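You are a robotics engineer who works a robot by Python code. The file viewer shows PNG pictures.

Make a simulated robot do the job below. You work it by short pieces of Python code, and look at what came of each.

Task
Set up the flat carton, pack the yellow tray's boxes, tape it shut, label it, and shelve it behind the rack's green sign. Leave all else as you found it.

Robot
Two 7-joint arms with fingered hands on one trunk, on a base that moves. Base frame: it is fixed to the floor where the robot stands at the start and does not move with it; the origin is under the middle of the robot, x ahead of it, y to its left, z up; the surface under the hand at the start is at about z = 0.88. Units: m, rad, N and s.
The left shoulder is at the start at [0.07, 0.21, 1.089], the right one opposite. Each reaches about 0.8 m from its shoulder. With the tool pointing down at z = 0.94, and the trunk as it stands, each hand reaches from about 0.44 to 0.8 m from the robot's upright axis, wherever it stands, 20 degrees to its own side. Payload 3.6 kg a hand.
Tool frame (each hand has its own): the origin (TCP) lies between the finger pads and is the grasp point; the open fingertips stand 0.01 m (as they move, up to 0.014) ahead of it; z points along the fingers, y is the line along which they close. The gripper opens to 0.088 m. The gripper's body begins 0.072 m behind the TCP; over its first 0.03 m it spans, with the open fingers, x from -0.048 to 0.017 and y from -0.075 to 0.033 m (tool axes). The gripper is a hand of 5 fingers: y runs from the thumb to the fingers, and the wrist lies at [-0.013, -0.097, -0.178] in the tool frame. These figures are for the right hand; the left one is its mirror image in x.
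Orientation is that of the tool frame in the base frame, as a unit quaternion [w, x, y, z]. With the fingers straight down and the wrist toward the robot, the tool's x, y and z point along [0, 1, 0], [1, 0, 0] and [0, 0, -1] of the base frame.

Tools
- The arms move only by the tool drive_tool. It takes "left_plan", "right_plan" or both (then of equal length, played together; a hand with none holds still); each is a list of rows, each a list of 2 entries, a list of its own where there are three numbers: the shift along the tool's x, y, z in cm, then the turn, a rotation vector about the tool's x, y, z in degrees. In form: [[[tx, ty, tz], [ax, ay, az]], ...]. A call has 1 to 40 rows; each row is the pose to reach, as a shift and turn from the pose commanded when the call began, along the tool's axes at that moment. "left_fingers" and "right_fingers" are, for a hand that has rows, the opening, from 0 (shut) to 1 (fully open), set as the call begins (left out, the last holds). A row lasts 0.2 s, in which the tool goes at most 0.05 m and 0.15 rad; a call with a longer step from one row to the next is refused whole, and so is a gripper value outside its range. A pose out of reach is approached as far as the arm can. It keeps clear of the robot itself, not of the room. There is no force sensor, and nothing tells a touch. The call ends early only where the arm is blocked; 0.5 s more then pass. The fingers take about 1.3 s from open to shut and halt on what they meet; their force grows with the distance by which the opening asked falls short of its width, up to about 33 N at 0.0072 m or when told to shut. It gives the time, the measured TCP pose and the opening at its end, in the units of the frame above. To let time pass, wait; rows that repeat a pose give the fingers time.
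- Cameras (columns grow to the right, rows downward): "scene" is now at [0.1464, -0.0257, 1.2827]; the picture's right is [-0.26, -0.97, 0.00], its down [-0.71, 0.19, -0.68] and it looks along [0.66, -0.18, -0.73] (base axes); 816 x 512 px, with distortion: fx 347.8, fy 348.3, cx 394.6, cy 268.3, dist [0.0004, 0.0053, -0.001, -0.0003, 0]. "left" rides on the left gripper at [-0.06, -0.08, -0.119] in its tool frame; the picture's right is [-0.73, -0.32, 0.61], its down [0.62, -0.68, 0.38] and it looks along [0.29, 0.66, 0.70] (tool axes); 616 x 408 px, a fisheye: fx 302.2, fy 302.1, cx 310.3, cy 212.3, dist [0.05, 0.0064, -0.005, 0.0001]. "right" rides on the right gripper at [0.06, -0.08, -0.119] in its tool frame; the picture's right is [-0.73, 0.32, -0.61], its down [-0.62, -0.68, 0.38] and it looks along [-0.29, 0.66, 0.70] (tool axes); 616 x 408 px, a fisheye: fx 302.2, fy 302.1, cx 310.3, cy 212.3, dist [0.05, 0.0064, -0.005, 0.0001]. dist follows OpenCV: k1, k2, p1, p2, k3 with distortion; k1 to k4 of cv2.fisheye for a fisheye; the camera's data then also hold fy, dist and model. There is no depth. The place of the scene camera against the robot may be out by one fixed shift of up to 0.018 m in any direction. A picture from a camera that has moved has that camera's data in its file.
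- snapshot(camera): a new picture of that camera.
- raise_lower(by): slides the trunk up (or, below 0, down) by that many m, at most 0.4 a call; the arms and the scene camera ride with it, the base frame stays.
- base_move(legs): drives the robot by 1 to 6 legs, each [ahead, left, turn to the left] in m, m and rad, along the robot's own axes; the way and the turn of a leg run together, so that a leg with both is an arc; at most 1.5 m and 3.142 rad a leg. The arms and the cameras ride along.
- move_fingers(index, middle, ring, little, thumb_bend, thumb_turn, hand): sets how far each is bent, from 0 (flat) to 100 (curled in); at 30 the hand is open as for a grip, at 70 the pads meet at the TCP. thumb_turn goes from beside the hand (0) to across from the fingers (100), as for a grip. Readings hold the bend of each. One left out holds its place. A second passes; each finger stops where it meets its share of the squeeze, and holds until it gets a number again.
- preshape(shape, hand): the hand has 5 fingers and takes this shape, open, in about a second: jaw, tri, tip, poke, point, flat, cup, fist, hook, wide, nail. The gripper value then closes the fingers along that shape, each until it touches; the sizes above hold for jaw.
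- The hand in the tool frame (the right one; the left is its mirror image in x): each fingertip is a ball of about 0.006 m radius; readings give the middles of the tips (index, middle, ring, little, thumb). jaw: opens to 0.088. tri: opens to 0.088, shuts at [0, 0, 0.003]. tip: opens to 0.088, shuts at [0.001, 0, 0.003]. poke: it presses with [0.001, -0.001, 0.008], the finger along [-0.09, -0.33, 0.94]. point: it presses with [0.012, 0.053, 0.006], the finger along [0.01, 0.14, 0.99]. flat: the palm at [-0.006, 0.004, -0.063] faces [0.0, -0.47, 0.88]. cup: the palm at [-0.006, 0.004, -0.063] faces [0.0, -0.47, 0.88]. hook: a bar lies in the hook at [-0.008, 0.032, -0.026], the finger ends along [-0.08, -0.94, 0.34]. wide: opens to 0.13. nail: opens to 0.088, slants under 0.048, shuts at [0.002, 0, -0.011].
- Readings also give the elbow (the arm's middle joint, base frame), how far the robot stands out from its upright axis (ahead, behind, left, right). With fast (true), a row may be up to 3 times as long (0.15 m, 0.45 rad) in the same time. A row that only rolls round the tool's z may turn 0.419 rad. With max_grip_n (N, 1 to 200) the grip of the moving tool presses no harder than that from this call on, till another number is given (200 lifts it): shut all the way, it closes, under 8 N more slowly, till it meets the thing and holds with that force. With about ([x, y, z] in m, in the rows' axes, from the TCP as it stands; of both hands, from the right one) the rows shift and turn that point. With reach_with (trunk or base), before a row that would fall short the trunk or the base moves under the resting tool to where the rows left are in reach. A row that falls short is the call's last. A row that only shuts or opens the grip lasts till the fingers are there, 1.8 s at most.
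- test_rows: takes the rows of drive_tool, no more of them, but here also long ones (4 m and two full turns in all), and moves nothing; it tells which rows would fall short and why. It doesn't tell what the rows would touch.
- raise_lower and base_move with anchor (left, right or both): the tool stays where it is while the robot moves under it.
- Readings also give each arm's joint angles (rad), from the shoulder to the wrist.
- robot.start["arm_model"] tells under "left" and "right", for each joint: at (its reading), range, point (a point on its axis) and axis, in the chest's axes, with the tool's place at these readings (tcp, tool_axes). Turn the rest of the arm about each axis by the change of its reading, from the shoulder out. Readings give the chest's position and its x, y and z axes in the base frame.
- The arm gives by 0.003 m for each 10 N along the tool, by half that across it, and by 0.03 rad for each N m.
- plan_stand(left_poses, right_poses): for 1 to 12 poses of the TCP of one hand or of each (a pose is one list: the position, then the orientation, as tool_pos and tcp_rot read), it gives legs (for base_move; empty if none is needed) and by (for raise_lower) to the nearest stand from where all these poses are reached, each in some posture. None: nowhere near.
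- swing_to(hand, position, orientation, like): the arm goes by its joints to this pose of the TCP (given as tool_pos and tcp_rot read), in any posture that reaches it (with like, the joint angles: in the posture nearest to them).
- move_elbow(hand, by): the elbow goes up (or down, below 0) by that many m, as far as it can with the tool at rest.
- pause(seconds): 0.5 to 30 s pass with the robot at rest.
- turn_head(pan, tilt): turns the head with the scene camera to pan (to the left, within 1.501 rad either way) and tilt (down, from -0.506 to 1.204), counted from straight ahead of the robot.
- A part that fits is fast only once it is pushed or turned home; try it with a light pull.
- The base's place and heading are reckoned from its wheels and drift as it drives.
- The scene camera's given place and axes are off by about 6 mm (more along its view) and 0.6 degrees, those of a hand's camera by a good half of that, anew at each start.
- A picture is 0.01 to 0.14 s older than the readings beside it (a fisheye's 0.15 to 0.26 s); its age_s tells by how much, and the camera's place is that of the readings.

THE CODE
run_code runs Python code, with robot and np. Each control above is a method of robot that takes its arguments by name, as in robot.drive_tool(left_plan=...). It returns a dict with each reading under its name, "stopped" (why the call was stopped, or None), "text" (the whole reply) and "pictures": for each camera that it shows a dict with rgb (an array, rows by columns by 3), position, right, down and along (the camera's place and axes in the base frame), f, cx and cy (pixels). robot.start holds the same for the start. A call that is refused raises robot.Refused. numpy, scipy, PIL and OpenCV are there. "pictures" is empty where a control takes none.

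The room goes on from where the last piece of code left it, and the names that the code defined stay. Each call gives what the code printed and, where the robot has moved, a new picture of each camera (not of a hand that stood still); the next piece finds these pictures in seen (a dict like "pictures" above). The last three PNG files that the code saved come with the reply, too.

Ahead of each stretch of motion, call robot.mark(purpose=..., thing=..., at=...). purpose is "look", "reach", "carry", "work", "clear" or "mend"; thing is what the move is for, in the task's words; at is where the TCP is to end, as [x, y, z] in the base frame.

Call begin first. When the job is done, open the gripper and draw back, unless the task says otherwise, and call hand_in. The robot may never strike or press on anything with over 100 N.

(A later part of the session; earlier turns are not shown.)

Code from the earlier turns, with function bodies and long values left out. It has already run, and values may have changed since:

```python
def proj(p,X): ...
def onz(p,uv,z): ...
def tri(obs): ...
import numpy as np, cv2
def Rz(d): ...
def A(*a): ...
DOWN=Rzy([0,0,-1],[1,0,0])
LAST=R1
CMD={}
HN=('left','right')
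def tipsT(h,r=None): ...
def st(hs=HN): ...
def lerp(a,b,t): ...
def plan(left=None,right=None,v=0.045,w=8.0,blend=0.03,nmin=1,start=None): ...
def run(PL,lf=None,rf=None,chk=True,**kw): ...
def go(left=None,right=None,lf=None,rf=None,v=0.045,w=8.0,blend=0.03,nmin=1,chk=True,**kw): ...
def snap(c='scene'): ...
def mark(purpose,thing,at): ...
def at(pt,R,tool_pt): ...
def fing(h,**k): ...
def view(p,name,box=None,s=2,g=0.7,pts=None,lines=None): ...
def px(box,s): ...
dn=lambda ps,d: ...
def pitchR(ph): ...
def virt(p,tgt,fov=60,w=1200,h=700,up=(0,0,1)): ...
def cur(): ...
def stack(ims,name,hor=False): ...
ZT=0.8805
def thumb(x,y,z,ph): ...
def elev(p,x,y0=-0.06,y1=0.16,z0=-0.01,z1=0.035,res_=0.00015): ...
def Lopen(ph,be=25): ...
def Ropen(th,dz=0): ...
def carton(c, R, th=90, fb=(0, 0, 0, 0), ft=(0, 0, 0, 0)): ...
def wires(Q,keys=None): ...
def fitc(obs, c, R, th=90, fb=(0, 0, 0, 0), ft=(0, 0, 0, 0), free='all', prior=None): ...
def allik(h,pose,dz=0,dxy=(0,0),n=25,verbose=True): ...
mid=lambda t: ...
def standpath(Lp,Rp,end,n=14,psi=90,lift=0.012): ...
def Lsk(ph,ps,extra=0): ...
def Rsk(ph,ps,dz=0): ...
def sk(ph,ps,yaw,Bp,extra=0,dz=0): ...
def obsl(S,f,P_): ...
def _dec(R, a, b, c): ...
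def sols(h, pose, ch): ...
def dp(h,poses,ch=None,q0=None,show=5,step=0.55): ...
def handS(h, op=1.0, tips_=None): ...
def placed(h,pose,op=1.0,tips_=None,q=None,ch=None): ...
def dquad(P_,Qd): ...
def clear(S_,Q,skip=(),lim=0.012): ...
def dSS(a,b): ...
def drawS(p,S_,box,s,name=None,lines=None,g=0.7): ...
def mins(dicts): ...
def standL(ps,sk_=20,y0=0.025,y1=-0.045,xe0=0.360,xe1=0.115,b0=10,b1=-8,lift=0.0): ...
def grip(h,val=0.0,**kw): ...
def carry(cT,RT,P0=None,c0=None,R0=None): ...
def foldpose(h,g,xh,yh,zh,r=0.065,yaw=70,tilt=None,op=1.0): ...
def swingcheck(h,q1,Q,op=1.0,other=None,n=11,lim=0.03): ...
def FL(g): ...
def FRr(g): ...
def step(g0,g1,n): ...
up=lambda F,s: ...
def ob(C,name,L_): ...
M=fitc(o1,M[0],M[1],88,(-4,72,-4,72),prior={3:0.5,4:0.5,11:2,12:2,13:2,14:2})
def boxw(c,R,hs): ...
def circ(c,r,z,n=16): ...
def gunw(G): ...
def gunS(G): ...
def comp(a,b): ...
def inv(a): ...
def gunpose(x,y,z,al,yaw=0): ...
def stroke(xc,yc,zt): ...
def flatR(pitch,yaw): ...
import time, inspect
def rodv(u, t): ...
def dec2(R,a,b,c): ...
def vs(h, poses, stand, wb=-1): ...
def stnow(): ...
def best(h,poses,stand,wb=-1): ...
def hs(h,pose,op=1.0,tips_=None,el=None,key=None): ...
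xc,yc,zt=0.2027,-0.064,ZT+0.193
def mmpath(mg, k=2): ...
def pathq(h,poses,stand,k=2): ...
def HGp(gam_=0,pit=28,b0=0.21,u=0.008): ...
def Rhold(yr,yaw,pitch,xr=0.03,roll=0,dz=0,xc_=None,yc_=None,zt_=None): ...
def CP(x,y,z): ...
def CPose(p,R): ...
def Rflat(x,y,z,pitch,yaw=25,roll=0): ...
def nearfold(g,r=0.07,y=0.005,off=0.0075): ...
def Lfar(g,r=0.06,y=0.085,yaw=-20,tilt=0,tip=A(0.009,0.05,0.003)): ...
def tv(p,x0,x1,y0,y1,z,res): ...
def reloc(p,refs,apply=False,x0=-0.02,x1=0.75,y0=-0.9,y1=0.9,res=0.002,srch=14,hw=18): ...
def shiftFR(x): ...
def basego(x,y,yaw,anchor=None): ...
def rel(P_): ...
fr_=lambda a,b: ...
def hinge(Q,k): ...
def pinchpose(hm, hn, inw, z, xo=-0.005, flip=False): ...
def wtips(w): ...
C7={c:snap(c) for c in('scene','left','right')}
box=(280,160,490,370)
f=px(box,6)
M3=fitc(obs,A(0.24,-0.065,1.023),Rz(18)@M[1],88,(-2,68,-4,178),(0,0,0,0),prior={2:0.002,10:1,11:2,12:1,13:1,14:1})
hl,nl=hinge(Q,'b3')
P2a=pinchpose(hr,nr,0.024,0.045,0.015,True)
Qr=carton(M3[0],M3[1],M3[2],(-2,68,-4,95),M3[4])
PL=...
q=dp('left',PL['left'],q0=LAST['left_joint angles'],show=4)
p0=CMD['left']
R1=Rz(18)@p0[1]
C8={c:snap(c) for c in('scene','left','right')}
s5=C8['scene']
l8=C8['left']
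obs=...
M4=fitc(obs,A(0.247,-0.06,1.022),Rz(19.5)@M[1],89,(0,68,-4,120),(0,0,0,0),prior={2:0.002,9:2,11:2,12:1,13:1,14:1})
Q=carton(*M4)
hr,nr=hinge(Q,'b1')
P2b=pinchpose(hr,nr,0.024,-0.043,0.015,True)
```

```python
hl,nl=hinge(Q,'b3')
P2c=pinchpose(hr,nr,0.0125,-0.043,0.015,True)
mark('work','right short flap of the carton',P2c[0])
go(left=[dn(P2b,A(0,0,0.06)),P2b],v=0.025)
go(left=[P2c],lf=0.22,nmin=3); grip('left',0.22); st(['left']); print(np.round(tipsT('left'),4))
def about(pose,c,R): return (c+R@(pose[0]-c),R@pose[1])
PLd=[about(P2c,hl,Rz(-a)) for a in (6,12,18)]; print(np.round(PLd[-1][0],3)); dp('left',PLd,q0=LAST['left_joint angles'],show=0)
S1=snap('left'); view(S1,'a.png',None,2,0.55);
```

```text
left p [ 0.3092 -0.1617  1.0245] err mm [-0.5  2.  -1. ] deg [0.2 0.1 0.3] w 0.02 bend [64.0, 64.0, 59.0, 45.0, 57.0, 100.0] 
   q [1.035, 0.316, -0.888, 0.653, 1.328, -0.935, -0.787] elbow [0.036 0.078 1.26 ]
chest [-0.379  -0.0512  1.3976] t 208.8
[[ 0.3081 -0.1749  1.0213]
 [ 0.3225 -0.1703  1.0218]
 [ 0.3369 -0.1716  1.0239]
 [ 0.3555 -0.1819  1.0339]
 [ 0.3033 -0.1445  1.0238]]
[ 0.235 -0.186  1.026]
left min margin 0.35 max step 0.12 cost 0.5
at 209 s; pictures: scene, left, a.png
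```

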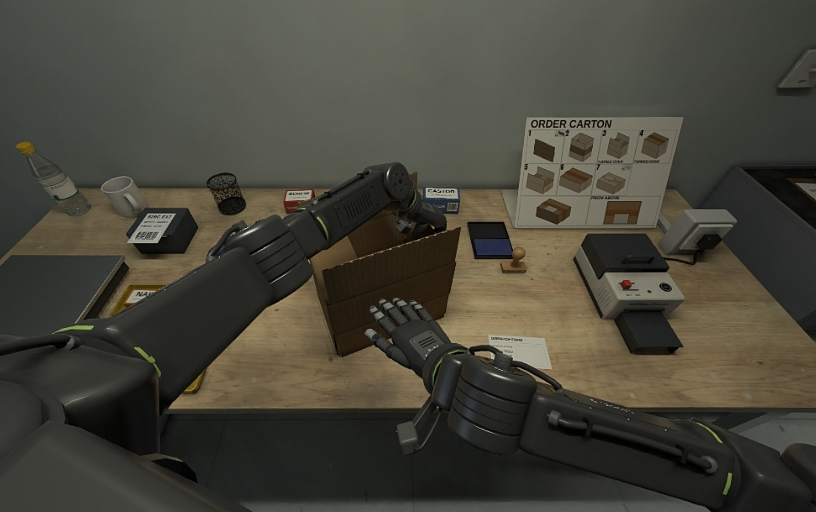

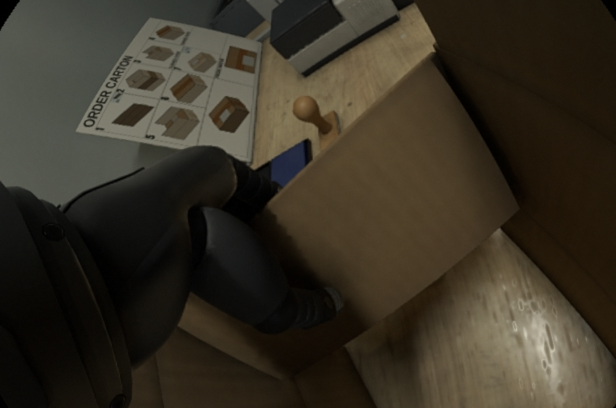

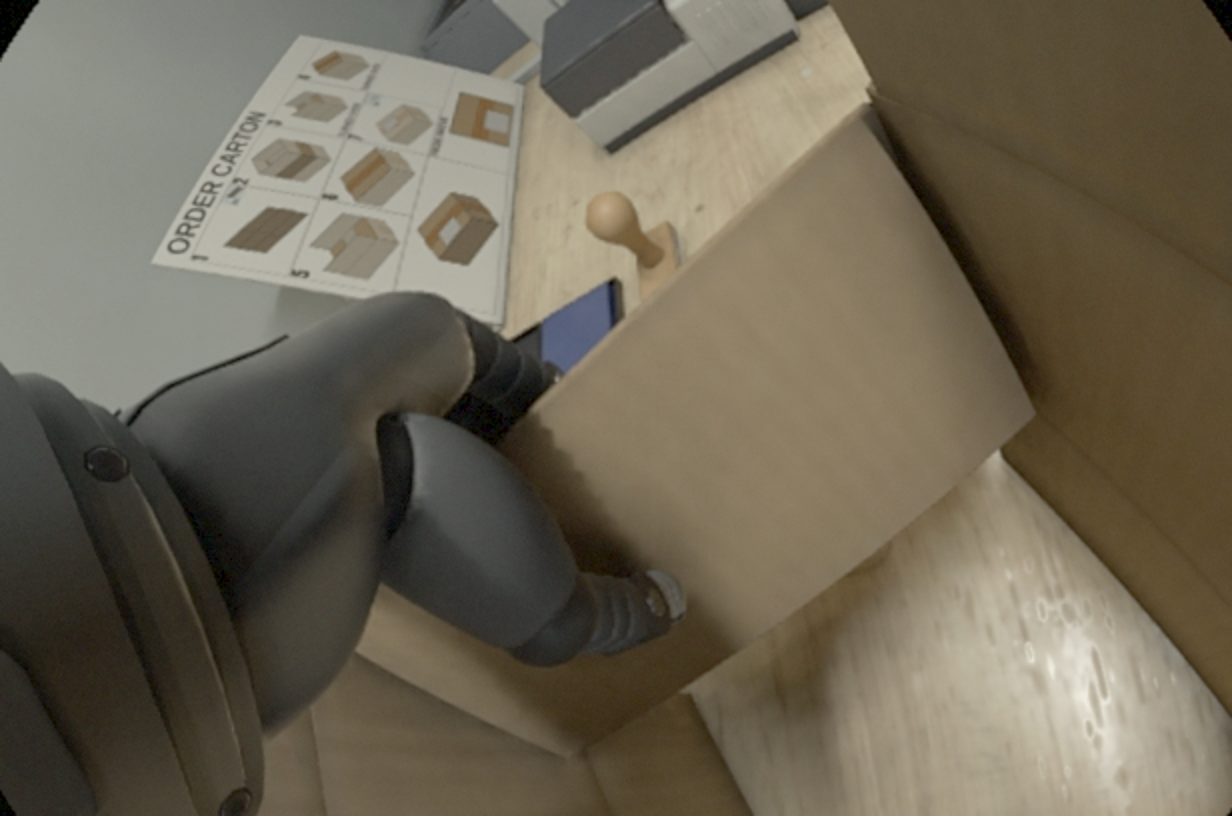

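```python
mark('mend','carton',PLd[-1][0])
go(left=PLd,v=0.022,blend=0.02)
p0=CMD['left']; nr2=Rz(-18)@nr
mark('clear','right short flap of the carton',p0[0]+A(0,0.08,0.08))
go(left=[dn(p0,nr2*0.012+A(0,0,0.003))],lf=0.5,nmin=3)
go(left=[dn(p0,nr2*0.02+A(0,0,0.075)),dn(p0,nr2*0.12+A(-0.02,0,0.085))],v=0.04); st(['left'])
C9={c:snap(c) for c in('scene','left','right')}
box=(280,180,490,370); view(C9['scene'],'a.png',box,6,0.55);
```

```text
left p [ 0.2118 -0.0655  1.1102] err mm [ 0.3  0.1 -0.3] deg [0.2 0.1 0.2] w 0.0679 bend [40.0, 41.0, 40.0, 41.0, 38.0, 99.0] 
   q [0.846, 0.829, -0.822, 1.517, 1.497, -1.194, -0.707] elbow [0.013 0.237 1.266]
chest [-0.3797 -0.0498  1.3988] t 215.0
at 215 s; pictures: scene, left, a.png
```

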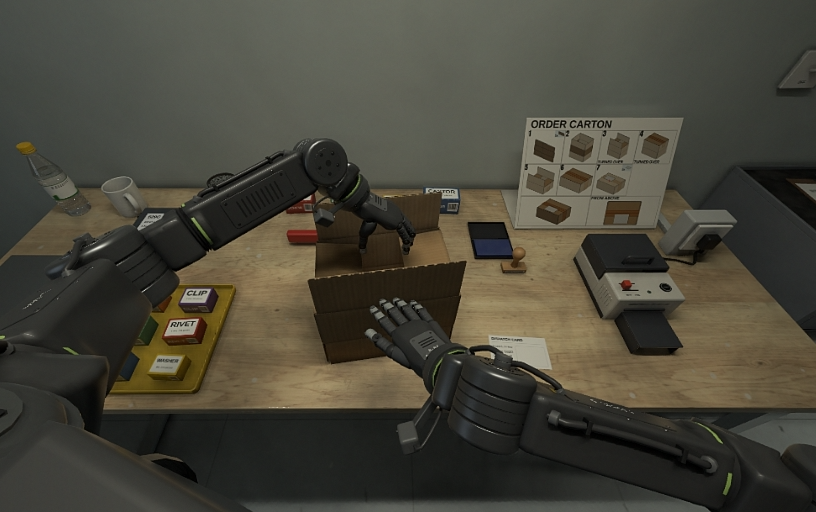

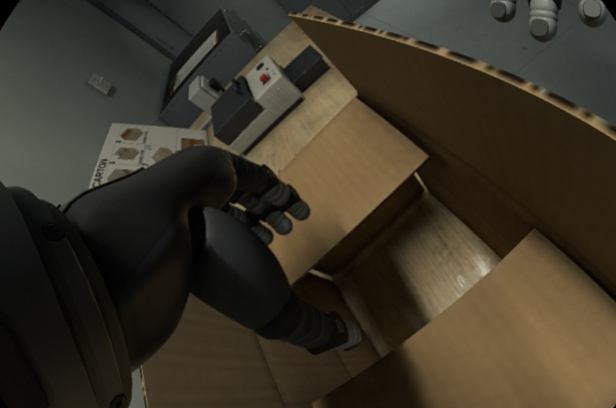

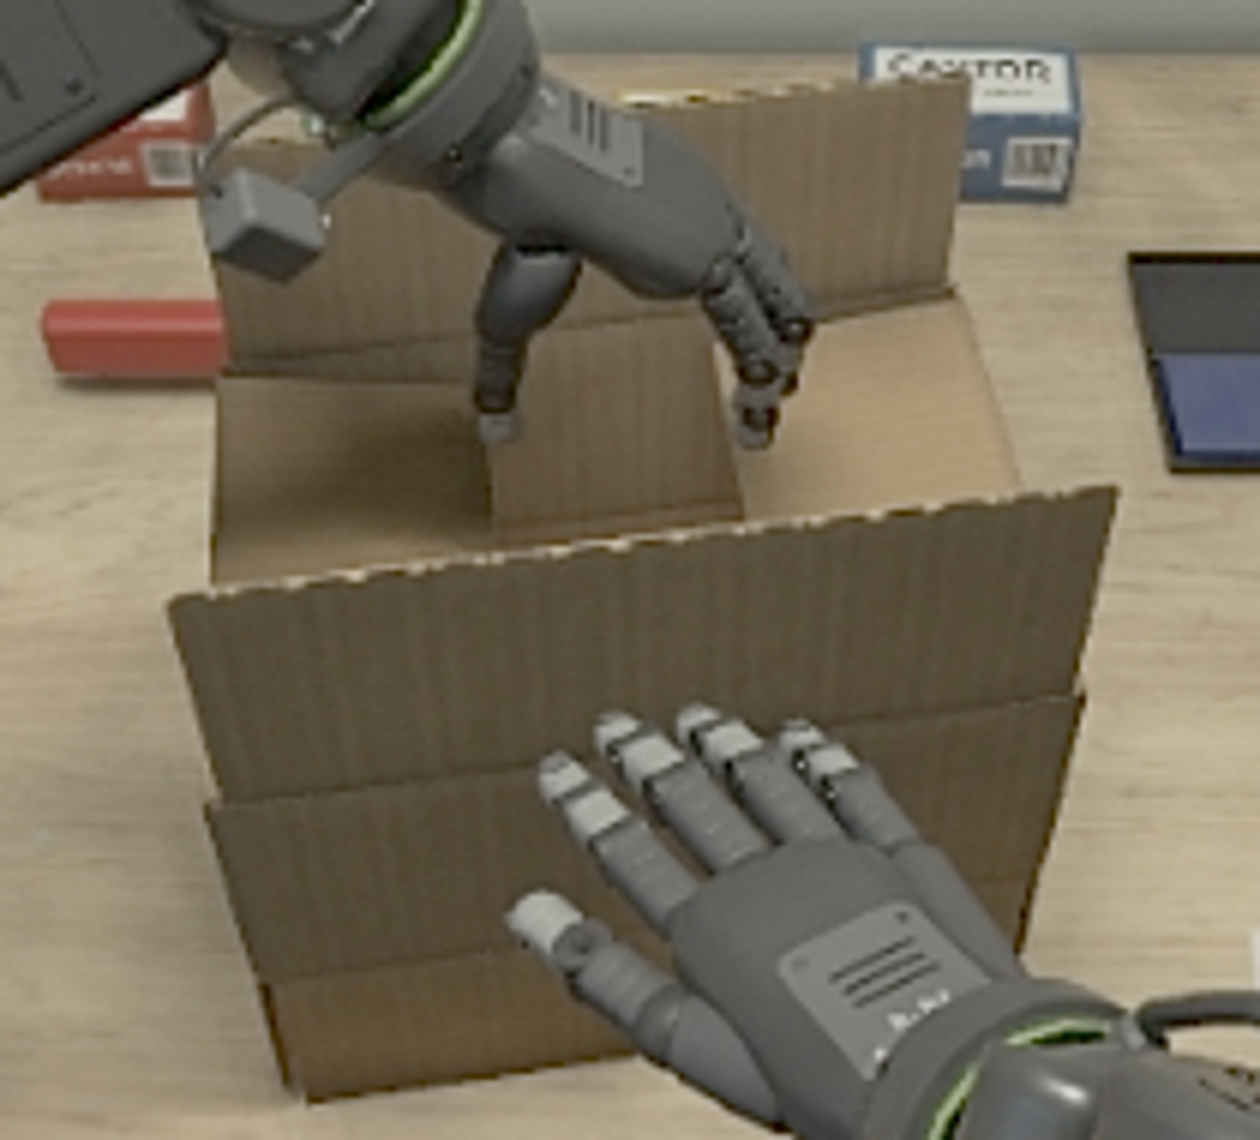

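```python
f=px(box,6); s5=C9['scene']; l8=C9['left']
obs=[(s5,'b0',3,f(168,602)),(s5,'b0',2,f(1118,487)),(s5,'b0',0,f(220,803)),(s5,'b0',1,f(1073,694)),(s5,'t0',3,f(308,1102)),(s5,'t0',0,f(276,983)),(s5,'b2',1,f(228,368)),(s5,'b2',0,f(948,287)),(s5,'b2',3,f(970,77)),(s5,'b1',2,f(714,341)),(s5,'b3',3,f(478,385)),(s5,'b3',0,f(218,377)),(s5,'b1',1,f(958,299)),
 (l8,'b1',0,(356,98)),(l8,'b1',3,(429,156)),(l8,'b0',2,(291,14)),(l8,'b3',2,(535,229))]
M5=fitc(obs,A(0.2,-0.062,1.022),Rz(3)@M[1],89,(0,95,-4,105),(0,0,0,0),prior={2:0.002,12:1,13:1,14:1})
Q=carton(*M5); print(np.round(M5[1],3)); print(hinge(Q,'b1'),hinge(Q,'b3'),hinge(Q,'b0'),hinge(Q,'b2'))
```

```text
c [ 0.2015 -0.0628  1.0245] rot [ 0.7 -1.3  2.9] th 87.4 fb [  2.  99.  -3. 105.] ft [-2.  0.  0.  0.] res [-1.7  1.3 -0.7  1.5 -0.9  1.4 -1.1  1.  -1.4  0.1 -2.1 -1.1 -0.2 -0.7  0.   0.   0.9 -0.4 -0.8  0.7 -0.   3.3  0.2  0.  -0.2 -0.1 -0.  -1.6 -1.
  0.1 -0.5  0.7 -2.1 -0.6]
[[ 0.159  0.987 -0.03 ]
 [-0.987  0.159 -0.01 ]
 [-0.005  0.031  1.   ]]
(array([ 0.2208, -0.1916,  1.0709]), array([-0.1143,  0.9935,  0.    ])) (array([0.1795, 0.0651, 1.0721]), array([ 0.1143, -0.9935,  0.    ])) (array([ 0.1107, -0.0735,  1.0717]), array([ 0.9873,  0.1589, -0.    ])) (array([ 0.2894, -0.053 ,  1.0772]), array([-0.9873, -0.1589,  0.    ]))
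at 215 s; pictures: none, as the robot has not moved
```

```python
xc,yc,CY=0.2005,-0.063,8.5
def Lside(g,r=0.07,y=0.078,off=0.0075,dz=0):
    a=np.radians(g); return at(CP(0.09-r*np.sin(a)+off*np.cos(a),y,-0.0015+r*np.cos(a)+off*np.sin(a)+dz),Rz(CY-90)@DOWN,A(-0.004,0.004,0.003))
def Rn(g,r=0.075,y=0.012,off=0.0075,dz=0):
    a=np.radians(g); return Rflat(-0.09+r*np.sin(a)-off*np.cos(a),y,-0.0015+r*np.cos(a)+off*np.sin(a)+dz,np.interp(g,[0,60,90],[14,16,8]),20)
L0=Lside(0,off=0.024)
PL=plan(left=[dn(CMD['left'],A(0.01,0.03,0.075)),dn(L0,A(0,0,0.045)),L0],right=[Rn(0,off=0.02)],blend=0.03)
for h in HN: dp(h,PL[h]+[(Lside if h=='left' else Rn)(g_) for g_ in range(0,91,10)],q0=LAST[h+'_joint angles'],show=0)
print(mins([clear(placed('left',p_,tips_=wtips(0.02)),Q) for p_ in PL['left']]))
for g_ in (0,20,40,65,90):
    Qk=carton(A(xc,yc,1.0225),Rz(CY-3.2)@M[1],90,(g_,97,g_,97),M[4]); SL=placed('left',Lside(g_),tips_=wtips(0.002)); SR=placed('right',Rn(g_),tips_=LAST['right_fingertips'])
    print(g_,clear(SL,Qk,lim=0.005),clear(SR,Qk,lim=0.005),dSS(SL,SR))
print(dSS(SL,placed('right',Rflat(0.025,0.012,0.006,7,20),tips_=LAST['right_fingertips'])))
mark('reach','long flaps of the carton',L0[0])
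run(PL,lf=0.0)
mark('work','long flaps of the carton',Lside(40)[0])
go(left=[Lside(g_) for g_ in(0,13,26,40)],right=[Rn(g_) for g_ in(0,13,26,40)],v=0.015,blend=0.01); st(); print(rel(tipsT('left')),rel(tipsT('right')))
```

```text
left min margin 0.22 max step 0.23 cost 1.4
right min margin 0.26 max step 0.09 cost 0.4
{('b2', 'index'): (0.009, 3), ('b2', 'thumb'): (0.009, 3)}
0 {('b2', 'index'): -0.002, ('b2', 'thumb'): 0.003} {('b0', 'middle'): -0.001, ('b0', 'ring'): 0.0} (0.184, 'index', 'middle')
20 {('b2', 'index'): -0.0, ('b2', 'thumb'): 0.004} {('b0', 'middle'): -0.001, ('b0', 'ring'): 0.002} (0.136, 'index', 'middle')
40 {('b2', 'index'): -0.001, ('b2', 'thumb'): 0.003} {('b0', 'middle'): -0.001, ('b0', 'ring'): 0.003} (0.093, 'index', 'middle')
65 {('b2', 'index'): -0.001, ('b2', 'thumb'): 0.001} {('b0', 'middle'): 0.0, ('b0', 'ring'): 0.003} (0.057, 'index', 'middle')
90 {('b2', 'index'): -0.001, ('b2', 'middle'): -0.001, ('b2', 'ring'): 0.002, ('b2', 'thumb'): -0.001} {('b0', 'index'): 0.004, ('b0', 'middle'): 0.001, ('b0', 'ring'): 0.002} (0.044, 'index', 'middle')
(0.02, 'index', 'index')
left p [0.2425 0.0265 1.1349] err mm [0.  0.3 1.5] deg [ 0.3 -0.2  0.5] w 0.0 bend [73.0, 71.0, 71.0, 71.0, 76.0, 100.0] 
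   q [1.012, 1.094, -1.056, 1.485, 1.761, -1.072, -0.798] elbow [0.001 0.3   1.327]
right p [ 0.0735 -0.0882  1.0976] err mm [-0.9  1.5 -2.2] deg [ 0.  -0.5  0. ] w 0.0001 bend [0.0, 0.0, 1.0, 0.0, 70.0, 0.0] 
   q [1.014, 0.26, -1.492, 1.861, 0.433, -0.981, 0.817] elbow [-0.187 -0.42   1.242]
chest [-0.3798 -0.049   1.3989] t 219.5
[[0.0497 0.0852 0.0608]
 [0.0626 0.0803 0.0589]
 [0.0781 0.0801 0.0624]
 [0.0897 0.0794 0.072 ]
 [0.0572 0.0807 0.0616]] [[-0.0624  0.0292  0.064 ]
 [-0.0485  0.0162  0.063 ]
 [-0.0498 -0.0068  0.0629]
 [-0.0619 -0.0303  0.0689]
 [-0.1054  0.0389  0.0744]]
at 219 s; pictures: scene, right, left
```

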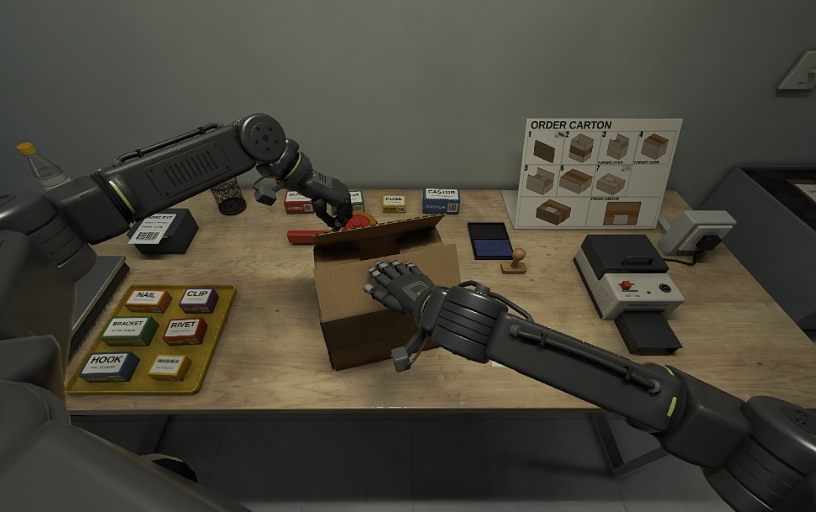

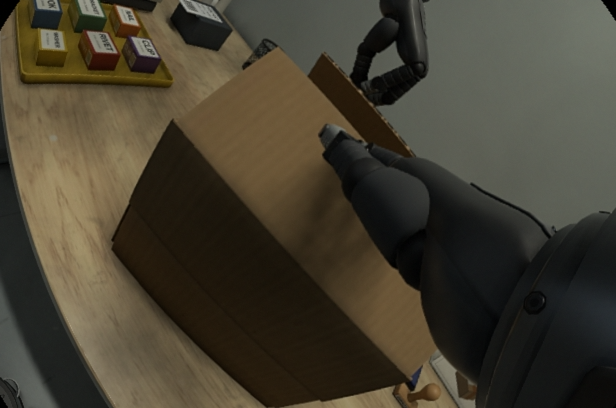

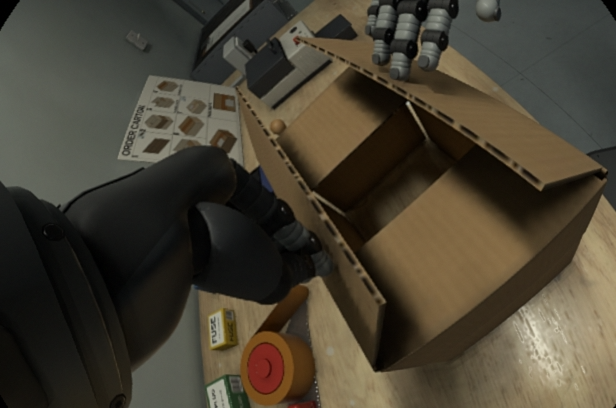

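```python
C9={c:snap(c) for c in('scene','left','right')}
box=(290,195,480,385); view(C9['scene'],'a.png',box,6,0.55); view(C9['left'],'b.png',(200,0,616,408),3,0.55);
```

```text
at 219 s; pictures: a.png, b.png
```

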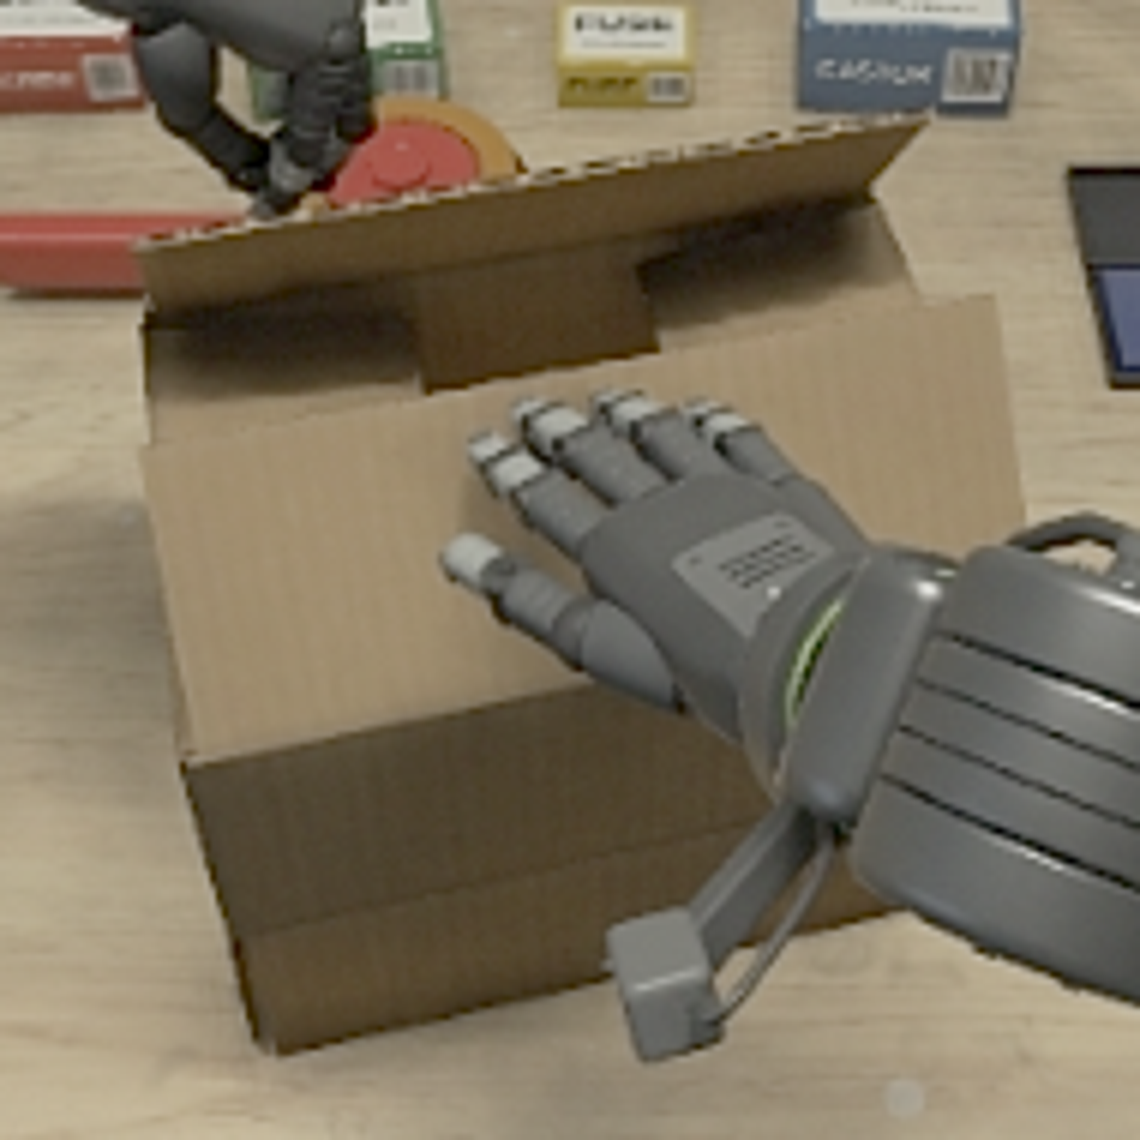

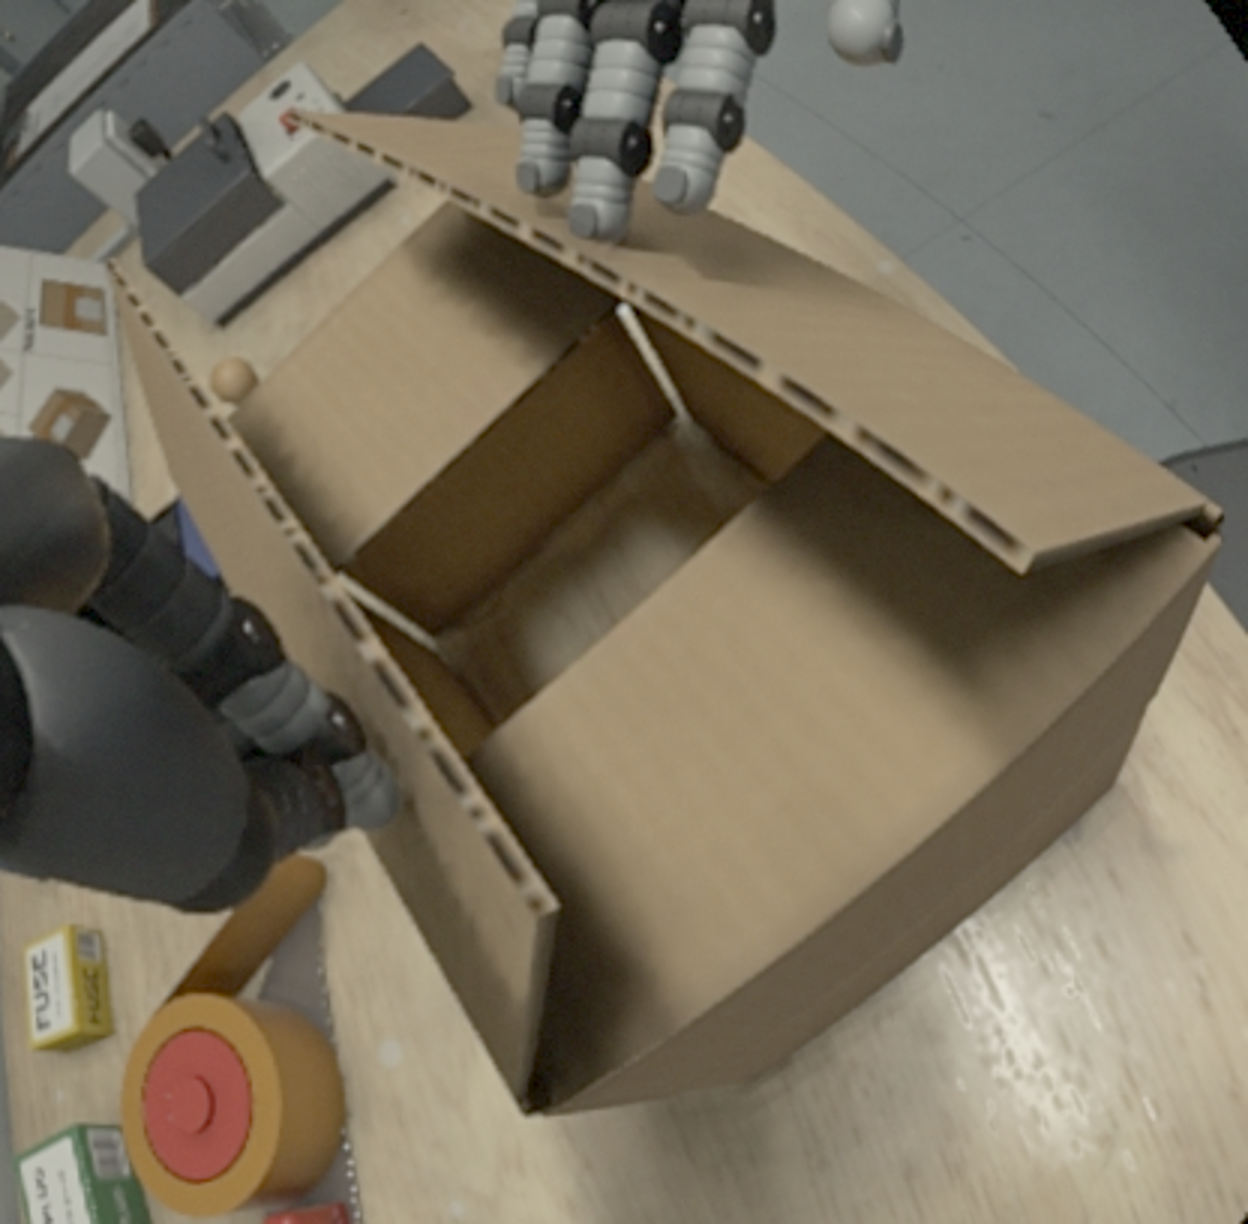

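```python
f=px(box,6); fl_=px((200,0),3); s5=C9['scene']; l8=C9['left']
obs=[(s5,'b0',3,f(140,449)),(s5,'b0',2,f(995,295)),(s5,'b0',0,f(192,764)),(s5,'t0',3,f(277,1054)),(s5,'t0',0,f(243,940)),(s5,'b2',1,f(152,316)),(s5,'b2',0,f(868,195)),(s5,'b2',3,f(930,116)),(s5,'b2',2,f(136,243)),
 (l8,'b0',3,fl_(1028,563)),(l8,'b0',2,fl_(290,115)),(l8,'b0',0,fl_(1205,512)),(l8,'b2',2,fl_(548,908)),(l8,'b2',3,fl_(110,260)),(l8,'b2',1,fl_(528,1095)),(l8,'b1',2,fl_(345,564))]
M6=fitc(obs,A(0.2,-0.062,1.022),Rz(9)@M[1],89,(45,95,35,105),(0,0,0,0),prior={2:0.003,10:2,12:1,13:1,14:1})
Q=carton(*M6); print(np.round(M6[1],3)); print(hinge(Q,'b1'),hinge(Q,'b3'),hinge(Q,'b0'),hinge(Q,'b2'))
```

```text
c [ 0.195  -0.064   1.0223] rot [-0.3  1.1  1.5] th 87.9 fb [ 41. 176.  32. 105.] ft [2. 0. 0. 0.] res [-2.4  0.8 -1.5  0.5 -0.8 -0.1 -0.9  0.1 -1.  -0.5 -0.3  1.6 -1.3  1.4 -0.6  0.3 -2.5  1.4 -1.  -0.2 -0.2 -1.  -0.6 -0.5 -0.6  0.4  1.1 -0.7  0.5
 -2.3 -2.6  1.8]
[[ 0.238  0.971  0.011]
 [-0.971  0.238  0.008]
 [ 0.005 -0.012  1.   ]]
(array([ 0.2264, -0.1899,  1.0699]), array([-0.2021,  0.9794,  0.    ])) (array([0.1645, 0.0626, 1.0686]), array([ 0.2021, -0.9794,  0.    ])) (array([ 0.1074, -0.0818,  1.0733]), array([ 0.9713,  0.2379, -0.    ])) (array([ 0.2836, -0.0454,  1.0712]), array([-0.9713, -0.2379,  0.    ]))
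at 219 s; pictures: none, as the robot has not moved
```

```python
xc,yc,CY=0.1955,-0.0635,13.0
mark('work','long flaps of the carton',Lside(90)[0])
go(left=[Lside(g_,r=0.068) for g_ in(50,63,76,90)],right=[Rn(g_,r=0.073,y=0.014) for g_ in(53,65,77,90)],v=0.016,blend=0.01); st(); print(rel(tipsT('left')),rel(tipsT('right')))
C9={c:snap(c) for c in('scene','left','right')}
Qk=carton(A(xc,yc,1.0225),Rz(CY-3.2)@M[1],90,(90,90,90,90),M[4])
stack([view(C9['left'],None,(200,0,616,408),2,0.55,lines=wires(Qk,['b0','b2'])),view(C9['right'],None,(50,0,466,408),2,0.55,lines=wires(Qk,['b0','b2']))],'a.png',True)
```

```text
left p [0.2001 0.022  1.0864] err mm [-2.2 -0.2  3.9] deg [ 0.2 -0.1  0.3] w 0.0 bend [72.0, 72.0, 71.0, 71.0, 76.0, 100.0] 
   q [0.874, 1.166, -1.094, 1.669, 1.66, -0.866, -0.634] elbow [-0.021  0.319  1.315]
right p [ 0.1054 -0.0859  1.0353] err mm [0.  2.5 0.6] deg [ 0.2 -0.5  0.3] w 0.0001 bend [0.0, 0.0, 0.0, 0.0, 70.0, 0.0] 
   q [0.897, 0.243, -1.51, 1.613, 0.316, -0.613, 0.724] elbow [-0.198 -0.408  1.21 ]
chest [-0.3815 -0.0492  1.3976] t 221.3
[[0.0183 0.0854 0.0117]
 [0.032  0.0802 0.0107]
 [0.0471 0.08   0.0139]
 [0.0587 0.0793 0.0235]
 [0.0262 0.0807 0.0131]] [[-0.0313  0.032   0.011 ]
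 [-0.016   0.0171  0.0112]
 [-0.0179 -0.0033  0.0108]
 [-0.031  -0.0276  0.0132]
 [-0.0753  0.0411  0.0167]]
at 221 s; pictures: scene, right, left, a.png
```

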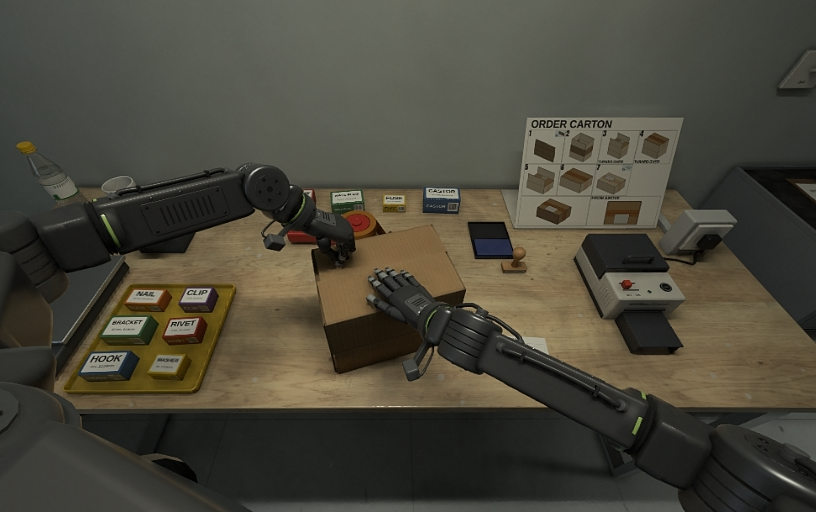

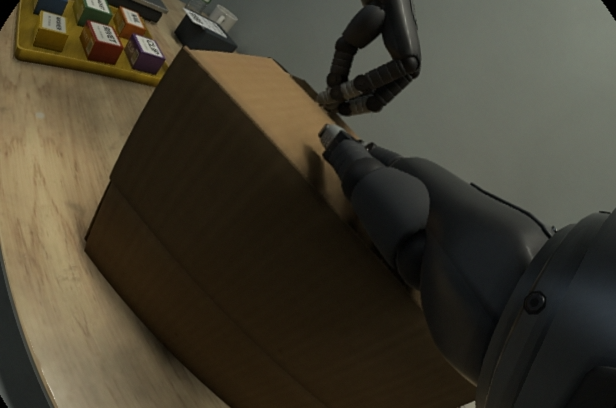

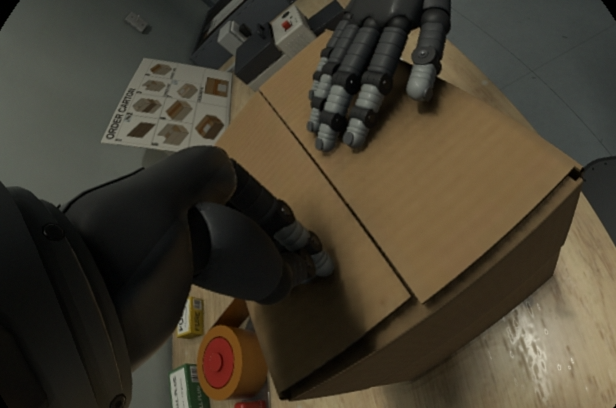

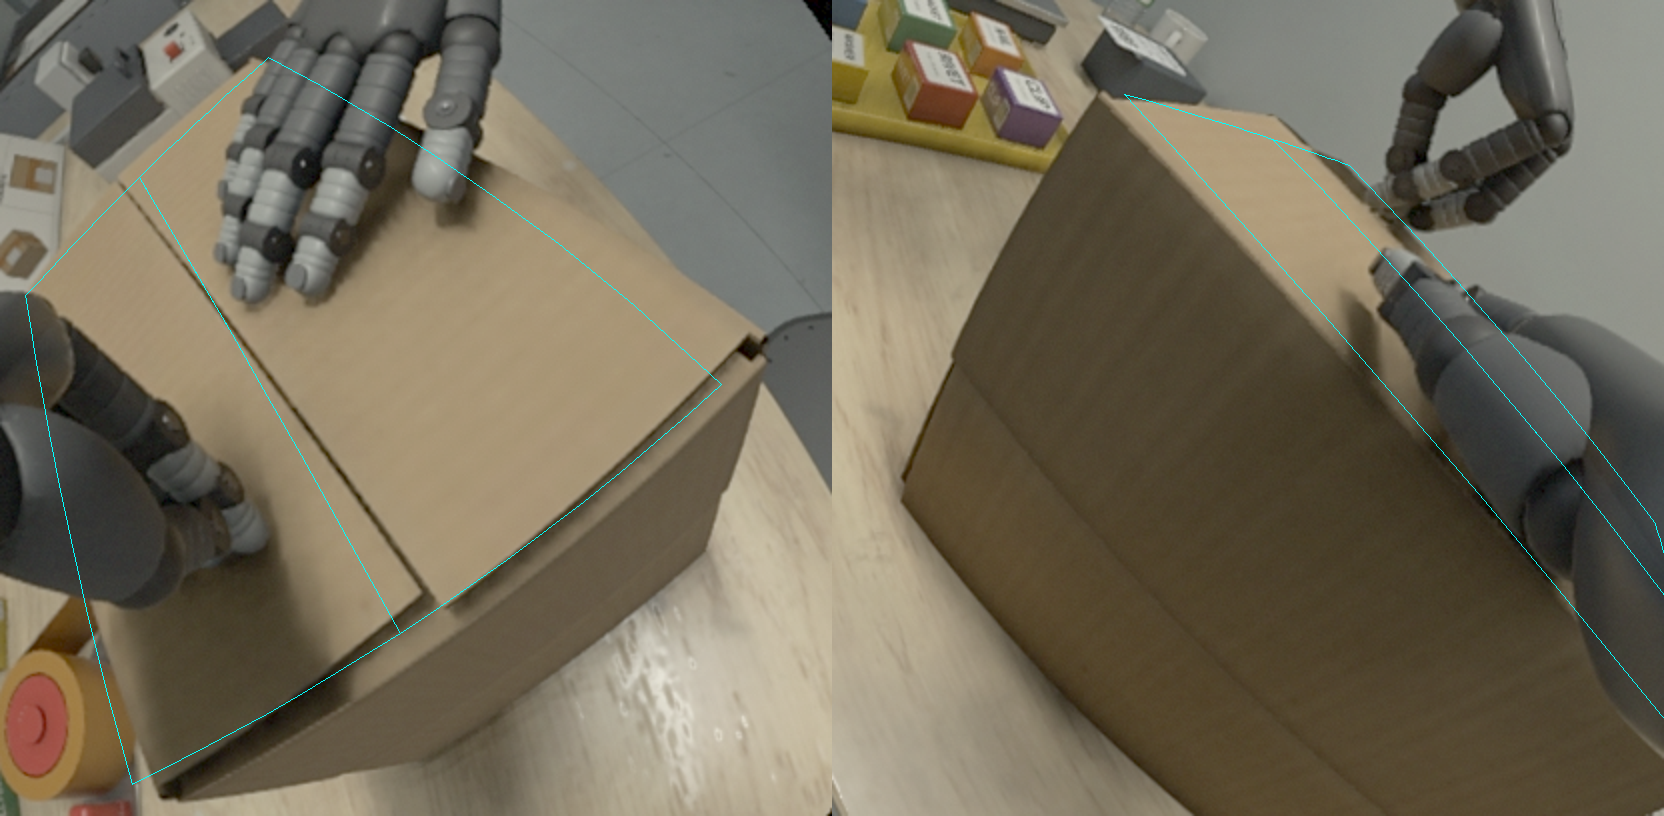

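```python
box=(290,205,490,385); view(C9['scene'],'a.png',box,6,0.55); view(C9['left'],'b.png',(200,0,616,408),3,0.55);
```

```text
at 221 s; pictures: a.png, b.png
```

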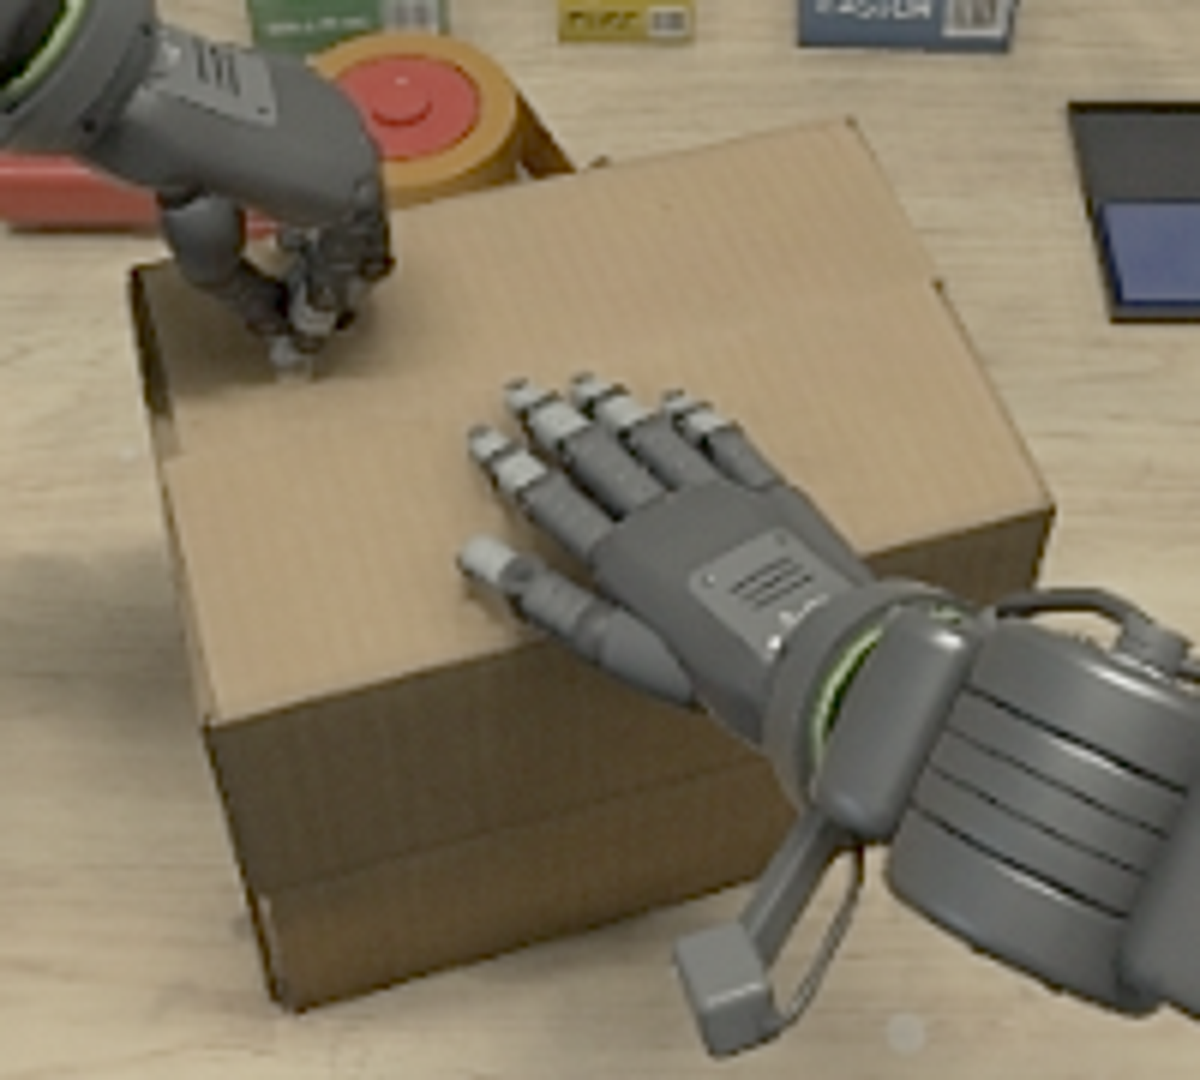

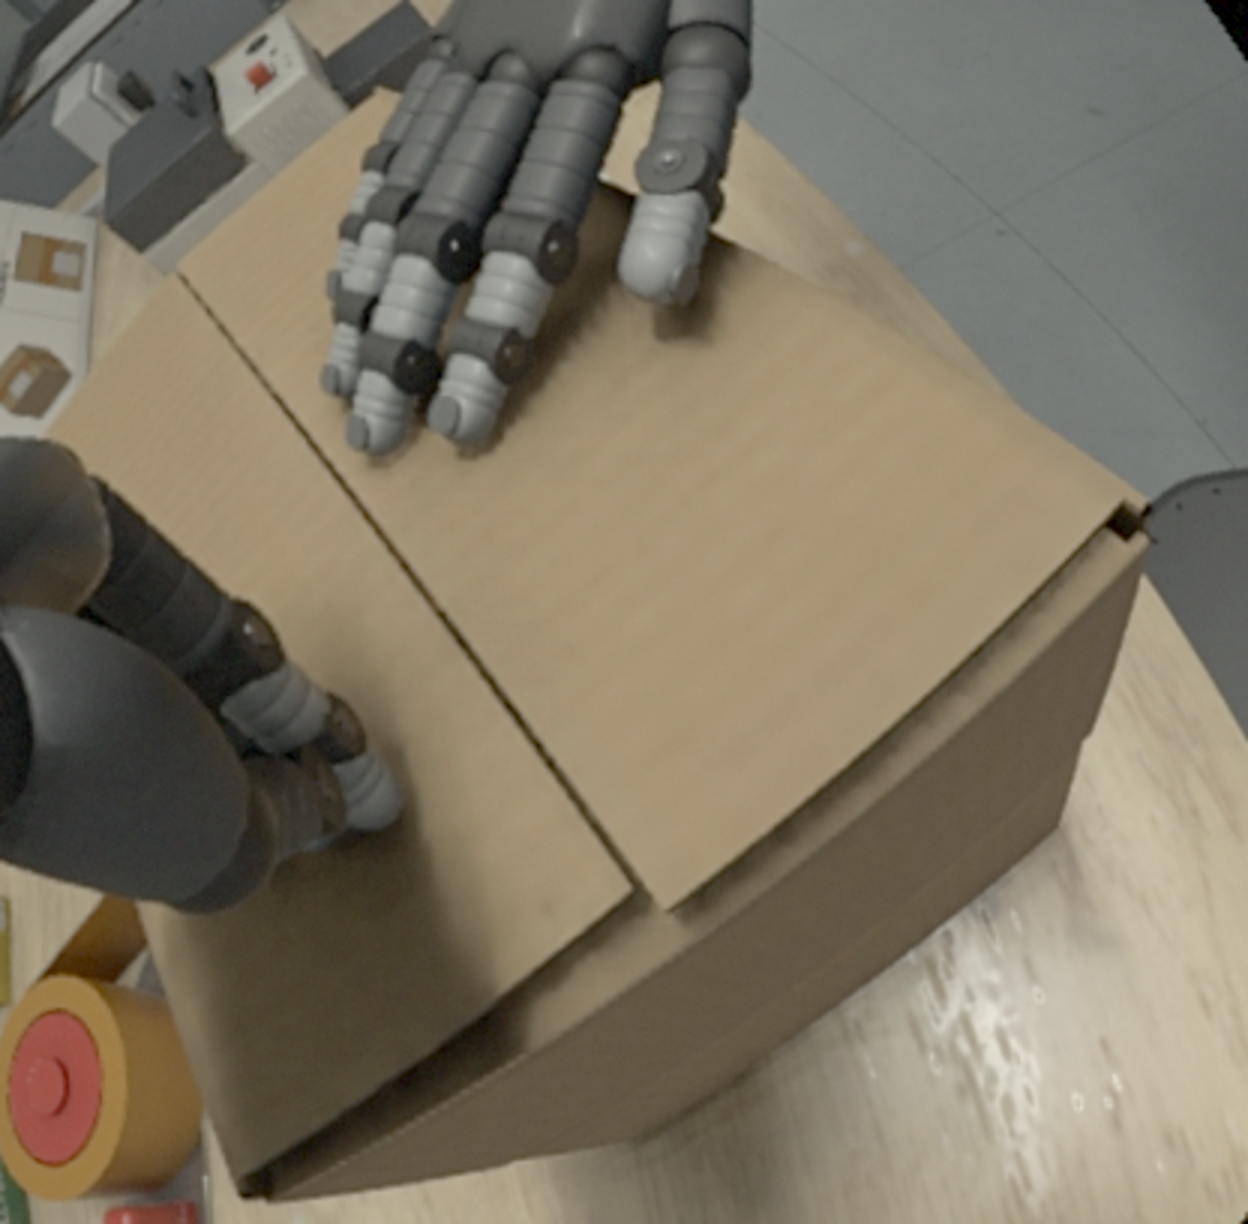

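```python
f=px(box,6); s5=C9['scene']; l8=C9['left']; r8=C9['right']
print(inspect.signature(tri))
tp=tipsT('right'); print(np.round((proj(s5,tp)-box[:2]+.5)*6), np.round((proj(l8,tp)-(200,0)+.5)*3))
for nm,a,b in [('nl hinge',(218,722),(1120,500)),('nl tip',(163,462),(668,908)),('fl tip',(180,457),(633,886)),('seam r',(935,283),(178,272)),('fl hinge',(140,268),(240,1185)),('nr hinge',(1045,508),(380,90))]:
    print(nm,tri([(s5,f(*a)),(l8,fl_(*b))]),np.round(onz(l8,fl_(*b),zt+0.004),4),np.round(onz(s5,f(*a),zt+0.004),4))
```

```text
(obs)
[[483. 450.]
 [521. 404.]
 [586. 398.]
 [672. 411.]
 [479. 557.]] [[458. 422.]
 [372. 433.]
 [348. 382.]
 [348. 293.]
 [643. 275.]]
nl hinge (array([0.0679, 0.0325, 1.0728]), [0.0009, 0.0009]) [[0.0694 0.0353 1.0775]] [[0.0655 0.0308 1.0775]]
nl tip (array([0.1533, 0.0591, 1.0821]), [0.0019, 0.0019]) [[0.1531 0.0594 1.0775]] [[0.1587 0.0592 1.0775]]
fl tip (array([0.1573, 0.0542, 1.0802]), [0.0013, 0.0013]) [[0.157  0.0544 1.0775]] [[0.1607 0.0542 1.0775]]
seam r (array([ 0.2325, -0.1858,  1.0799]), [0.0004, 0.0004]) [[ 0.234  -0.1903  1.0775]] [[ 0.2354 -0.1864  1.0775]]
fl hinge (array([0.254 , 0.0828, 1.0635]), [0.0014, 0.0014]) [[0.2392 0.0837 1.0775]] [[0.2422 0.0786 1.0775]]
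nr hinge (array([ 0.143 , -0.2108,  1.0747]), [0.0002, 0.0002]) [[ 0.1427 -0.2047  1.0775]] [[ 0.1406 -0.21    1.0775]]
at 221 s; pictures: none, as the robot has not moved
```

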